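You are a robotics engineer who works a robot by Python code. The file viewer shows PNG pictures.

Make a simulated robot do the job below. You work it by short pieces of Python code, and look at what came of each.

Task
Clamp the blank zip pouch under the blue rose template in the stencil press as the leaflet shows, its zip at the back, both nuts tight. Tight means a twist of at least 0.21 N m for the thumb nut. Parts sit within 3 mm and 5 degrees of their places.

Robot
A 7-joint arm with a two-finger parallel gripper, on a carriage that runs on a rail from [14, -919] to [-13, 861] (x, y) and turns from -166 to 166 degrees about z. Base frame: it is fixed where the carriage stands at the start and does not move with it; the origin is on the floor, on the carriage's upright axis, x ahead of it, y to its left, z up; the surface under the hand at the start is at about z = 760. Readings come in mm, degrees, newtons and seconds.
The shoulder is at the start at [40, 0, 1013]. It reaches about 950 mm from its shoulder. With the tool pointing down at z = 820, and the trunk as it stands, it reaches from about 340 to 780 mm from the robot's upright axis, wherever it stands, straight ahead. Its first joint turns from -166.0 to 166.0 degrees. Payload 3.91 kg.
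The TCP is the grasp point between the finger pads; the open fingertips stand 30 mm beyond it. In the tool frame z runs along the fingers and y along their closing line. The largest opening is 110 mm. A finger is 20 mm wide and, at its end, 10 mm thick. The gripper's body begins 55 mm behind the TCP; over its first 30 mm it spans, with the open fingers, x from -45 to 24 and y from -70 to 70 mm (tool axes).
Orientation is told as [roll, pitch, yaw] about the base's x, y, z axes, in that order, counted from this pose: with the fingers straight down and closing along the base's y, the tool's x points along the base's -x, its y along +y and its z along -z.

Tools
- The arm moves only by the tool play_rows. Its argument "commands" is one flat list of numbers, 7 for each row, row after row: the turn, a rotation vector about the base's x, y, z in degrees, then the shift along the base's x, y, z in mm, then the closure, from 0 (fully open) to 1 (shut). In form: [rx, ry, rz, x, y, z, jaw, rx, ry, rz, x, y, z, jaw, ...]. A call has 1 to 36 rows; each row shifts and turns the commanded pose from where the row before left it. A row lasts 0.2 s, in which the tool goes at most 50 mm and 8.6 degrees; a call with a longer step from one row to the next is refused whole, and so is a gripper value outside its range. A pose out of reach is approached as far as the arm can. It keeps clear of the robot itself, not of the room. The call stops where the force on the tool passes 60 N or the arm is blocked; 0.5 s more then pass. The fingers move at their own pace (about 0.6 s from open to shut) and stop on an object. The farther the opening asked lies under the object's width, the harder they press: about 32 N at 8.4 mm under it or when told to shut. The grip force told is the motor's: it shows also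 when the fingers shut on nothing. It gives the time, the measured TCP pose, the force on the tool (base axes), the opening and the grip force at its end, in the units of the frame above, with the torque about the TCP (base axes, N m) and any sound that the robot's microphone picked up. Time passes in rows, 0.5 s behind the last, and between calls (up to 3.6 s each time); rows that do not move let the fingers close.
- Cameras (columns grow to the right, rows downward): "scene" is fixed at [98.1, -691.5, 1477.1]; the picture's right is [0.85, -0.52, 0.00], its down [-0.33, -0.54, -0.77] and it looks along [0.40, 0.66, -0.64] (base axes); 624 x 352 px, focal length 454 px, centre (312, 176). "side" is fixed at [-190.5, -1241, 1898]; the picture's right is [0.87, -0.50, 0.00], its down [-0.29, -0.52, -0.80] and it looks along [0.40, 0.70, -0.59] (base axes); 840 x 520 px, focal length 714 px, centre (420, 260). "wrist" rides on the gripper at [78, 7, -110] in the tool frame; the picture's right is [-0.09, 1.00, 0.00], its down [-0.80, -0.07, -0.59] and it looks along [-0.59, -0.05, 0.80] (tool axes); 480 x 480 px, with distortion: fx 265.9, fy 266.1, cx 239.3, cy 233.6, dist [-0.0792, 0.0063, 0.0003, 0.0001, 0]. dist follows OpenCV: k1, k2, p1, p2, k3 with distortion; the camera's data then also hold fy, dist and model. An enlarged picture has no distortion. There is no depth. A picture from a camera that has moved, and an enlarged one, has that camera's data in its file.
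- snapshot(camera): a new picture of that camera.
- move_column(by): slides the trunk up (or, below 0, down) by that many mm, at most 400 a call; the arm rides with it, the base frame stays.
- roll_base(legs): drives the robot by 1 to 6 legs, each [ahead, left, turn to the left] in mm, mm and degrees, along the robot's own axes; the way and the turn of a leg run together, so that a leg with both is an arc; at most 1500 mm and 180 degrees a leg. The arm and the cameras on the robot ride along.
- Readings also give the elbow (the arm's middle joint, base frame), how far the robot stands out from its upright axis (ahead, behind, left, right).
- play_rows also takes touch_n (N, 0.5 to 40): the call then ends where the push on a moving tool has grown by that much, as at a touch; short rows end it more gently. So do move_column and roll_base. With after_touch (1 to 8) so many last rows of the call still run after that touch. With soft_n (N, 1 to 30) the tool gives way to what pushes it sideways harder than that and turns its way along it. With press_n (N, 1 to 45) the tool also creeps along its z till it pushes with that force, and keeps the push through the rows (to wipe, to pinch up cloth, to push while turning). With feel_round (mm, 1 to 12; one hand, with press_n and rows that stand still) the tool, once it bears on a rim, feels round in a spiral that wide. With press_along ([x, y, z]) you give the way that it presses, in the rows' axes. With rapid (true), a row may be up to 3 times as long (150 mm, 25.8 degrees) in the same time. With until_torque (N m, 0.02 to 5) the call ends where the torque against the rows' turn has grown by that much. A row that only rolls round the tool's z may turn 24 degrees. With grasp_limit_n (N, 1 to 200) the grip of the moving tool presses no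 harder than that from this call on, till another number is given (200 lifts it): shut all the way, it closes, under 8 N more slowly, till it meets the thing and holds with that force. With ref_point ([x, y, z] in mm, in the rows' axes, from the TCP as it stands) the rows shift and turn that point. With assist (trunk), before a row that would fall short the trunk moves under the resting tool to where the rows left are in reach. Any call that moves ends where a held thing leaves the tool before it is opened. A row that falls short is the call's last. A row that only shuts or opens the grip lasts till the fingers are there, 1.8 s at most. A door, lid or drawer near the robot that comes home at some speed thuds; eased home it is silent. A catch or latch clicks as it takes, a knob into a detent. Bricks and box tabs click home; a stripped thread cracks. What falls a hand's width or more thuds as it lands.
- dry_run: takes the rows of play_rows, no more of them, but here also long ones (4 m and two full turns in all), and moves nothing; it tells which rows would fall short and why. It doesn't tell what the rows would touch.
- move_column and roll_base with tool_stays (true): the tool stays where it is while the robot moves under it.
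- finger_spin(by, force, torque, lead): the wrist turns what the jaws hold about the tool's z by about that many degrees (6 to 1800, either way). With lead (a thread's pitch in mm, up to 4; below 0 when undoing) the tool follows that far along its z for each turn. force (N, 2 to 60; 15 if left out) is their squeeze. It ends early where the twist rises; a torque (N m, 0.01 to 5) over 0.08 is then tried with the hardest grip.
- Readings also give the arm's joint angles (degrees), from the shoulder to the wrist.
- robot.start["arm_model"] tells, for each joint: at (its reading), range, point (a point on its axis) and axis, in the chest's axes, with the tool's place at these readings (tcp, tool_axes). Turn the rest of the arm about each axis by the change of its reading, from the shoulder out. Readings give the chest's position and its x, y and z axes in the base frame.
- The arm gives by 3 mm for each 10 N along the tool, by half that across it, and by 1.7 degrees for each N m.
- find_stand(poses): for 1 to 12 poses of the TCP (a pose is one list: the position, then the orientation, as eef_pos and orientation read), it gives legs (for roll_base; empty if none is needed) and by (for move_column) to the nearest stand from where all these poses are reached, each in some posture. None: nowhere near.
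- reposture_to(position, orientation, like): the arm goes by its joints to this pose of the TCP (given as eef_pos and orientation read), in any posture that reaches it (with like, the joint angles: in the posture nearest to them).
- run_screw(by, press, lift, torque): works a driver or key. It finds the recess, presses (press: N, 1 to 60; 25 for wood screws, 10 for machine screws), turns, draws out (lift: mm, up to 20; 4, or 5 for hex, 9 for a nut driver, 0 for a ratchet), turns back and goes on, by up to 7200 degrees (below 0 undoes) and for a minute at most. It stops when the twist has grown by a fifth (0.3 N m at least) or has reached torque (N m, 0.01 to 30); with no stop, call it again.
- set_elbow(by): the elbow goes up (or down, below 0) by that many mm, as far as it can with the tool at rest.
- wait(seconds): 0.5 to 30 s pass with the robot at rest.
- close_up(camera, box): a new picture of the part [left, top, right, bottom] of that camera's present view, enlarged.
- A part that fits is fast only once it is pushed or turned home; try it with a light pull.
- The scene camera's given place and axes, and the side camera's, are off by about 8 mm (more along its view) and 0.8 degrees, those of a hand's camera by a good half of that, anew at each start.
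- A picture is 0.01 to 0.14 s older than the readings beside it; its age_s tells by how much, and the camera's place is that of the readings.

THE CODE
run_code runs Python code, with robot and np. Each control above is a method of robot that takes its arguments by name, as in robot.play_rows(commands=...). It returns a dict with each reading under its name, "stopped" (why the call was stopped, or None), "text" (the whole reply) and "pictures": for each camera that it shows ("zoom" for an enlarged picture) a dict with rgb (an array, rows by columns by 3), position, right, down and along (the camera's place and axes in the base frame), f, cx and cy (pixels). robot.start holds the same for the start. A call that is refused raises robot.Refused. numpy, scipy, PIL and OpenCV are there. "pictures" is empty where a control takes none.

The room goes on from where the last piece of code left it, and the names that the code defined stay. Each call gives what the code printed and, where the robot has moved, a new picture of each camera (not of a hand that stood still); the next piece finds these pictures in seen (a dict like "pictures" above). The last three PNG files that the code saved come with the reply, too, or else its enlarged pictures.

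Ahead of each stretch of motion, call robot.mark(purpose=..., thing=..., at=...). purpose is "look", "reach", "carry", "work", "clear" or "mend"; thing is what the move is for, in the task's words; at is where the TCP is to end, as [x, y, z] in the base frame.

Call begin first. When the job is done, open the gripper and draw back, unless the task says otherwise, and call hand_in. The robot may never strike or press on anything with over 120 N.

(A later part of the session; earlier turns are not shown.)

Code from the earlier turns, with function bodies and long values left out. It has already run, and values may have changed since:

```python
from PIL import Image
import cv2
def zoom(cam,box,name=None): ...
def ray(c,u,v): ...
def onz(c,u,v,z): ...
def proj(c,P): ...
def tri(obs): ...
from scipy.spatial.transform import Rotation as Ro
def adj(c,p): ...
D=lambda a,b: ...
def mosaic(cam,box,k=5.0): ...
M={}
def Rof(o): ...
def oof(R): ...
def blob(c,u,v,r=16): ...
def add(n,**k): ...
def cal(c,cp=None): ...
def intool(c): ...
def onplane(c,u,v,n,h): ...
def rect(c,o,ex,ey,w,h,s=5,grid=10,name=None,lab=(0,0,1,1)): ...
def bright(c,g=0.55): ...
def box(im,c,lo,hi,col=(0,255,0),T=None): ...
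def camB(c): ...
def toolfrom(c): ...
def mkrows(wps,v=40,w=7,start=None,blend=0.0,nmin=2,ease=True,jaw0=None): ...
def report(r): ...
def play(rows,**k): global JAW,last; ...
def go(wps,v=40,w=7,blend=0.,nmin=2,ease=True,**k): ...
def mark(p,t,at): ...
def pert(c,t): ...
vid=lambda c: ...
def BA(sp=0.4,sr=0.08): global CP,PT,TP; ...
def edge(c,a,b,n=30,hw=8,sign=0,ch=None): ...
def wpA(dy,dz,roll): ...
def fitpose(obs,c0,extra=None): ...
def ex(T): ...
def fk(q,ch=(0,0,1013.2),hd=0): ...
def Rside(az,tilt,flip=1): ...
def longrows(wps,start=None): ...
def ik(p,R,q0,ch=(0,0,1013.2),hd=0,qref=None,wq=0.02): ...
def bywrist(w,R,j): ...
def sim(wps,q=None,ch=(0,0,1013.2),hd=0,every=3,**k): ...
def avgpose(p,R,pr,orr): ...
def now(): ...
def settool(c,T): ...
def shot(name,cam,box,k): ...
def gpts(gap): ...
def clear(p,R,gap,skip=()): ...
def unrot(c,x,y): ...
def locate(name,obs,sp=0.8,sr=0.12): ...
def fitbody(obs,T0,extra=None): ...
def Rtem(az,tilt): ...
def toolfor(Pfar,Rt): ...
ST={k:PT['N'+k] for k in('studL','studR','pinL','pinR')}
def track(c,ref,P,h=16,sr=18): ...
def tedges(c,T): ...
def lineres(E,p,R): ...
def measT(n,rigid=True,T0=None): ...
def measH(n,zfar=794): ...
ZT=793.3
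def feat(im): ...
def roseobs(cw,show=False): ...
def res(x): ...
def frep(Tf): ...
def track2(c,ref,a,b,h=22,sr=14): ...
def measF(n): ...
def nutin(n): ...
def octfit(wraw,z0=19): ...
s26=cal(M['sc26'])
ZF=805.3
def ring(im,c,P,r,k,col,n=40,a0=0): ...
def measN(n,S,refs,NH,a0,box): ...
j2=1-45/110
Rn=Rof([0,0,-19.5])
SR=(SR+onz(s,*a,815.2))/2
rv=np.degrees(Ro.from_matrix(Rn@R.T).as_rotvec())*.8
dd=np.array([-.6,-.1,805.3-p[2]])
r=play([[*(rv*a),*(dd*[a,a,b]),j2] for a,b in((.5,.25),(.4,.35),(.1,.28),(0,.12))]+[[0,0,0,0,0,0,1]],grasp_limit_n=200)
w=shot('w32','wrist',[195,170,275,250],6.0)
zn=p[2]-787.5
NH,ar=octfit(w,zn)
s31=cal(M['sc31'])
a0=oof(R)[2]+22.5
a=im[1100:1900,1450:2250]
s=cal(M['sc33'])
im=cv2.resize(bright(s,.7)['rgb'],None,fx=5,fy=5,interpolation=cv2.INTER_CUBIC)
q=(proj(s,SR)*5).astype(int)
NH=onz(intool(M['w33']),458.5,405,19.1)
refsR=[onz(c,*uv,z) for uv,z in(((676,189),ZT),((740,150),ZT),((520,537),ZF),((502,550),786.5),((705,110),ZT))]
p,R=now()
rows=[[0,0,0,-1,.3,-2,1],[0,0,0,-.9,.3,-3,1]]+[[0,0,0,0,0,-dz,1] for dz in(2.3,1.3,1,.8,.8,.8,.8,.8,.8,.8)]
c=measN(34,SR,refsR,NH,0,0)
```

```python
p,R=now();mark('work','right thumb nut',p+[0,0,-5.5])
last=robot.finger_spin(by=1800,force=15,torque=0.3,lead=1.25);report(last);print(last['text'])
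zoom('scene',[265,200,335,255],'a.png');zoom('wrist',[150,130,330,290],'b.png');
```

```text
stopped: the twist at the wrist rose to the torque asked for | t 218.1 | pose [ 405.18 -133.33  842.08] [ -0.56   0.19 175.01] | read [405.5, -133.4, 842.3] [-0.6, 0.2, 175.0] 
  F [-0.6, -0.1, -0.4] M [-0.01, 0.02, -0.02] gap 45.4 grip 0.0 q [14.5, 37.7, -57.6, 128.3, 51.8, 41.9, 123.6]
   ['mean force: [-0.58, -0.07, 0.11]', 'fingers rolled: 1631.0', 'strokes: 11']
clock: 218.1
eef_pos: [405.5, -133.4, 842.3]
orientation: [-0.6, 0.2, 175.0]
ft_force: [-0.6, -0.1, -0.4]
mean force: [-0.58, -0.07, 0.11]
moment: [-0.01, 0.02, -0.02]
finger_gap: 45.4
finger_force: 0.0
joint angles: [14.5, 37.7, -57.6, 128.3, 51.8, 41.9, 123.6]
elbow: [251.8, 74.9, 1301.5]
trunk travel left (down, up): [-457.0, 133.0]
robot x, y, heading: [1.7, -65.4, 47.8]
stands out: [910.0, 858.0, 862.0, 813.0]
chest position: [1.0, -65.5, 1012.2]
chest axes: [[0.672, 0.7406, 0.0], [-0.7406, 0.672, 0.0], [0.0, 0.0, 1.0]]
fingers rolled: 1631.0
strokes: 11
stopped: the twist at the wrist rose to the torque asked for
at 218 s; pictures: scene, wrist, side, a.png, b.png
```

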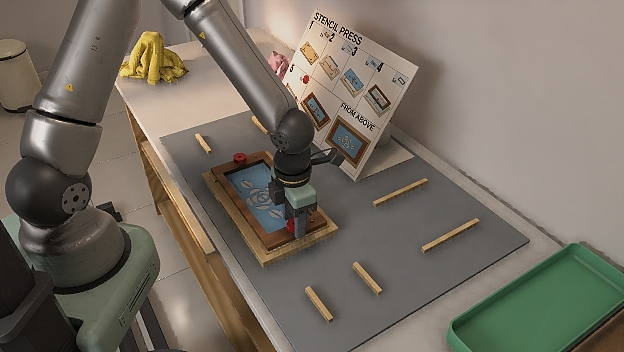

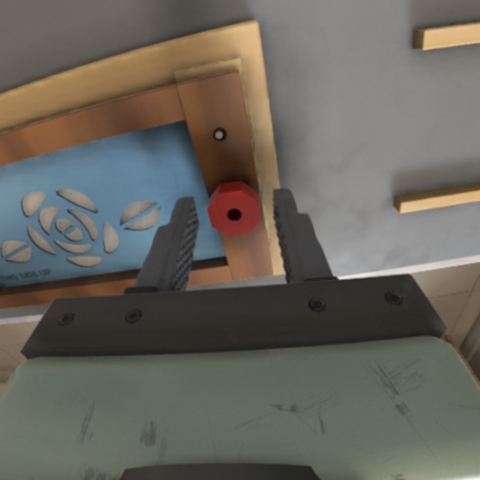

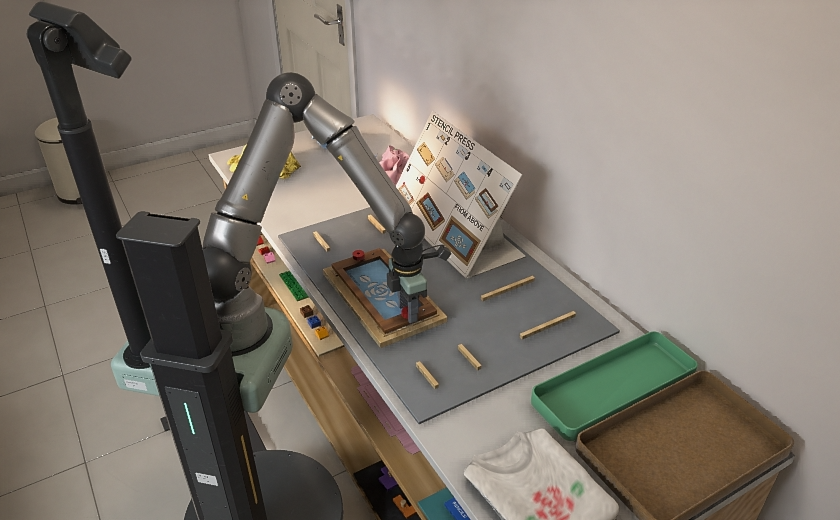

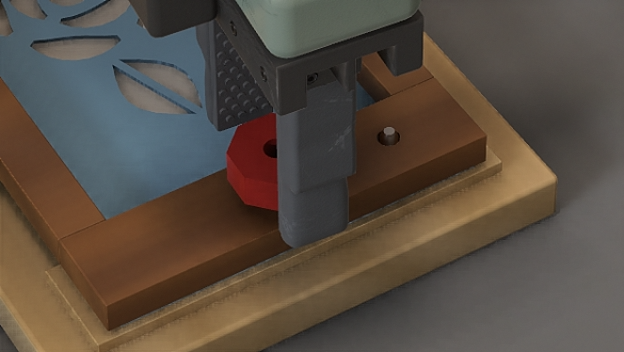

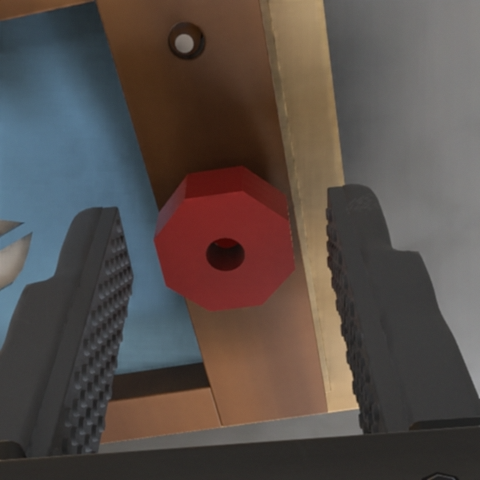

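```python
p,R=now();JAW=1-45/110;tg=p+[0,-10,190]
mark('clear','stencil press',tg)
go([(p+[0,0,40],R,JAW),(tg,R,0)],v=35,blend=.8)
s=cal(shot('sc35','scene',[190,120,350,275],6.0));d=cal(shot('sd35','side',[315,220,455,352],6.0));w=cal(shot('w35','wrist',[0,60,330,300],3.0))
Image.fromarray(s['rgb']).save('a.png');Image.fromarray(d['rgb']).save('b.png');Image.fromarray(w['rgb']).save('c.png')
```

```text
stopped: None | t 220.1 | pose [ 404.81 -143.48 1032.35] [ -0.79   0.12 174.98] | read [404.6, -144.3, 1032.5] [-0.8, 0.2, 175.0] 
  F [-0.6, -0.2, 0.4] M [-0.01, 0.01, 0.01] gap 109.4 grip 0.0 q [-9.0, 23.4, -87.8, 116.9, 26.8, 65.0, 142.1]
   ["joints allow a turn about the tool's z of: [70.0, -330.0]"]
at 220 s; pictures: scene, wrist, side, a.png, b.png, c.png
```

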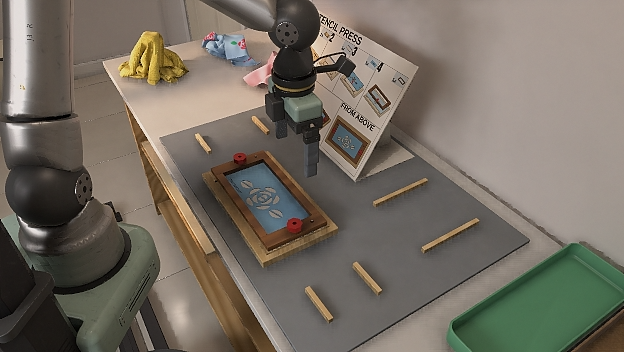

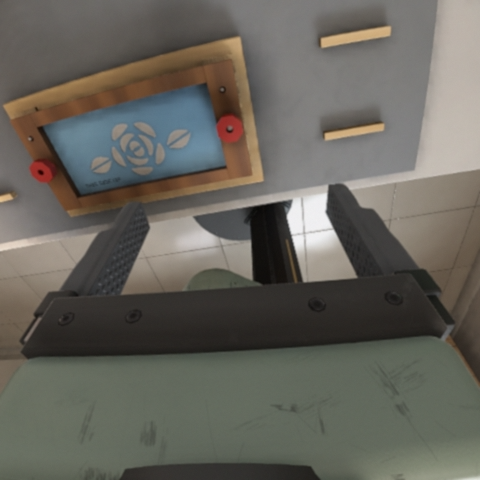

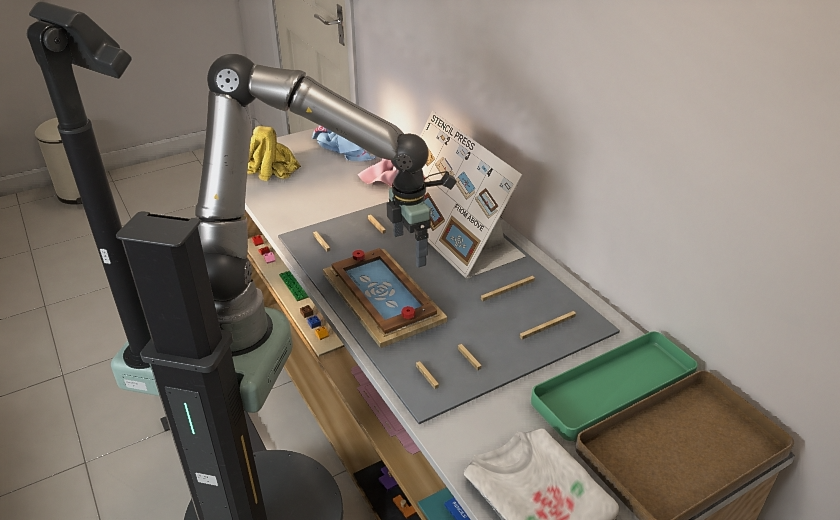

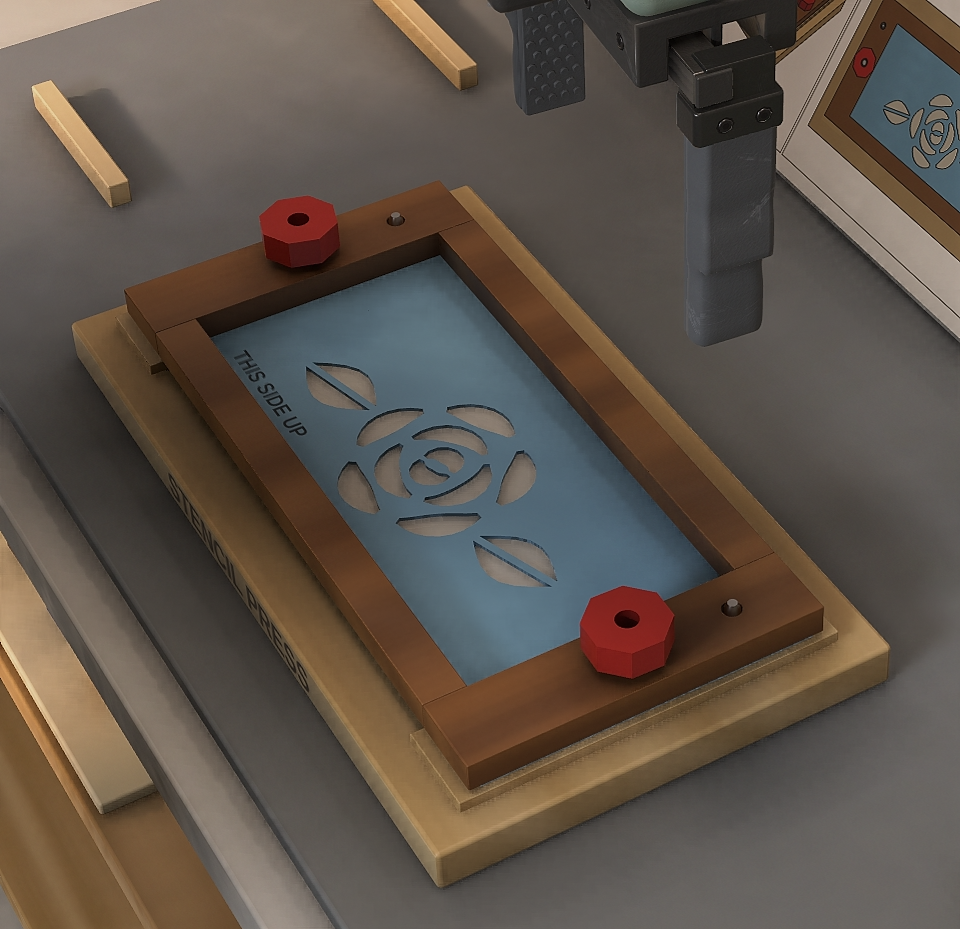

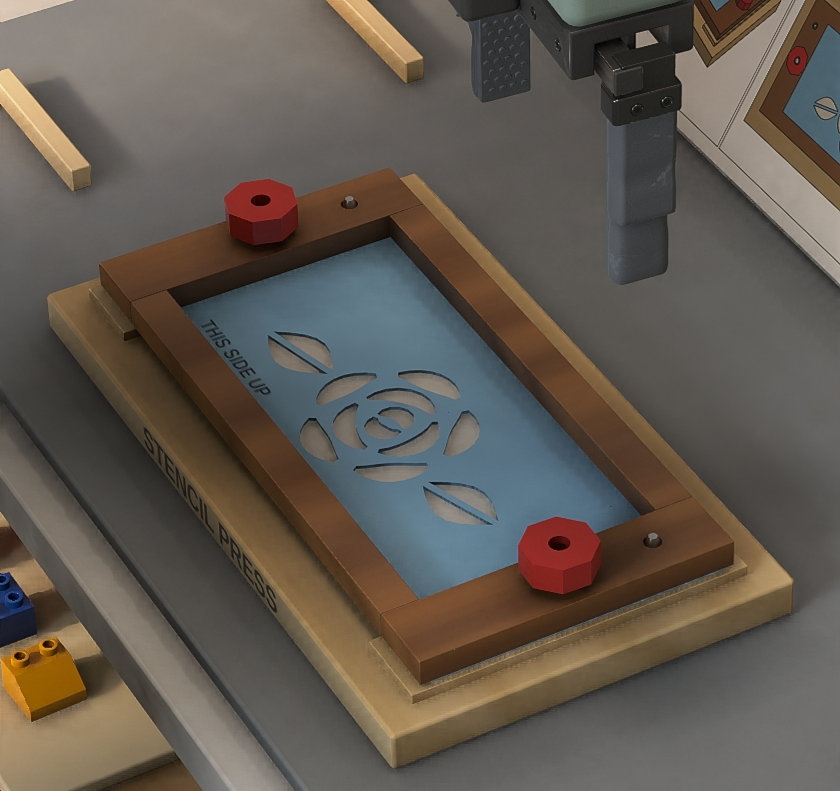

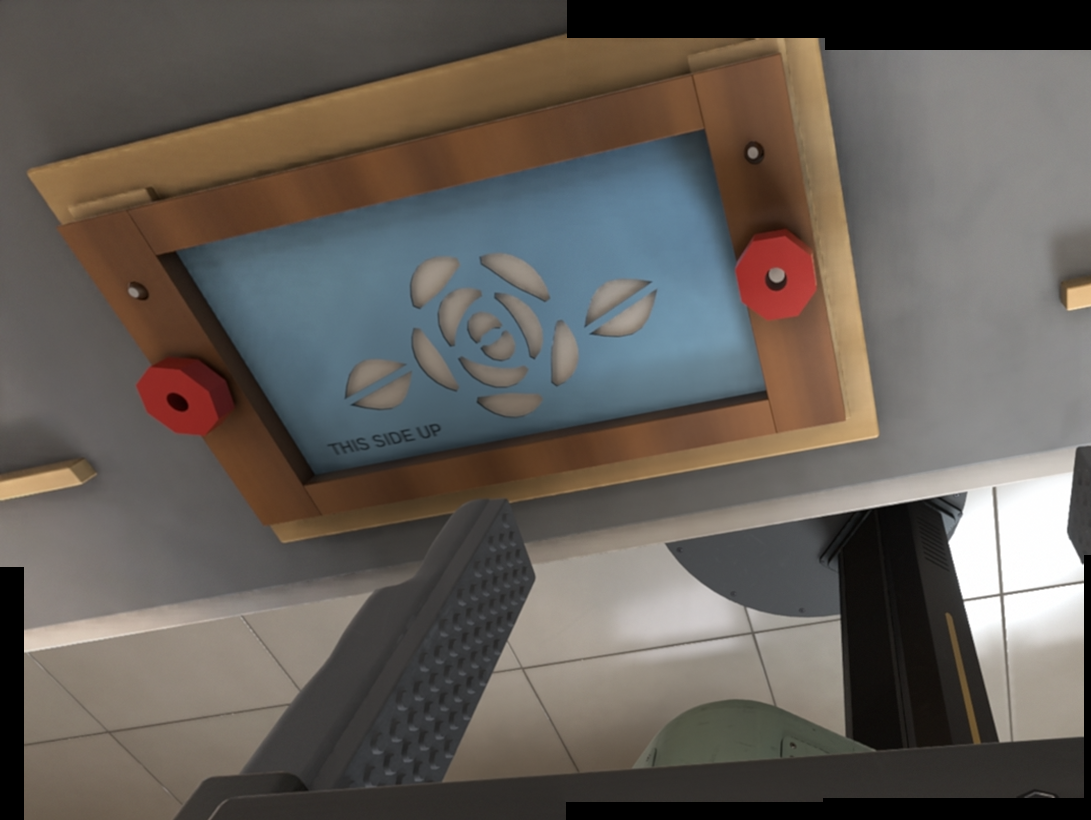

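```python
for n,a,b,c_ in(('nutL',(298,218.5),(261,200.5),(178,402)),('nutR',(626.5,618.5),(559,543),(776.5,278)),('pinL',(395,214),(349,198),(134,292)),('pinR',(732,602),(653,535.5),(753,153))):
    print(n,tri([(s,*a),(d,*b),(w,*c_)]))
print(ST['pinL'],ST['pinR'])
```

```text
nutL (array([402.89, 125.82, 824.05]), [0.3, 0.3, 0.0])
nutR (array([ 405.85, -133.04,  823.59]), [0.3, 0.3, 0.5])
pinL (array([444.71, 126.53, 809.64]), [0.2, 0.1, 0.2])
pinR (array([ 447.55, -132.59,  809.5 ]), [0.1, 0.1, 0.1])
[445.48 127.74 808.53] [ 449.3  -131.78  808.62]
at 220 s; pictures: none, as the robot has not moved
```

Request:
hand_in()

```text
Handed in.
```

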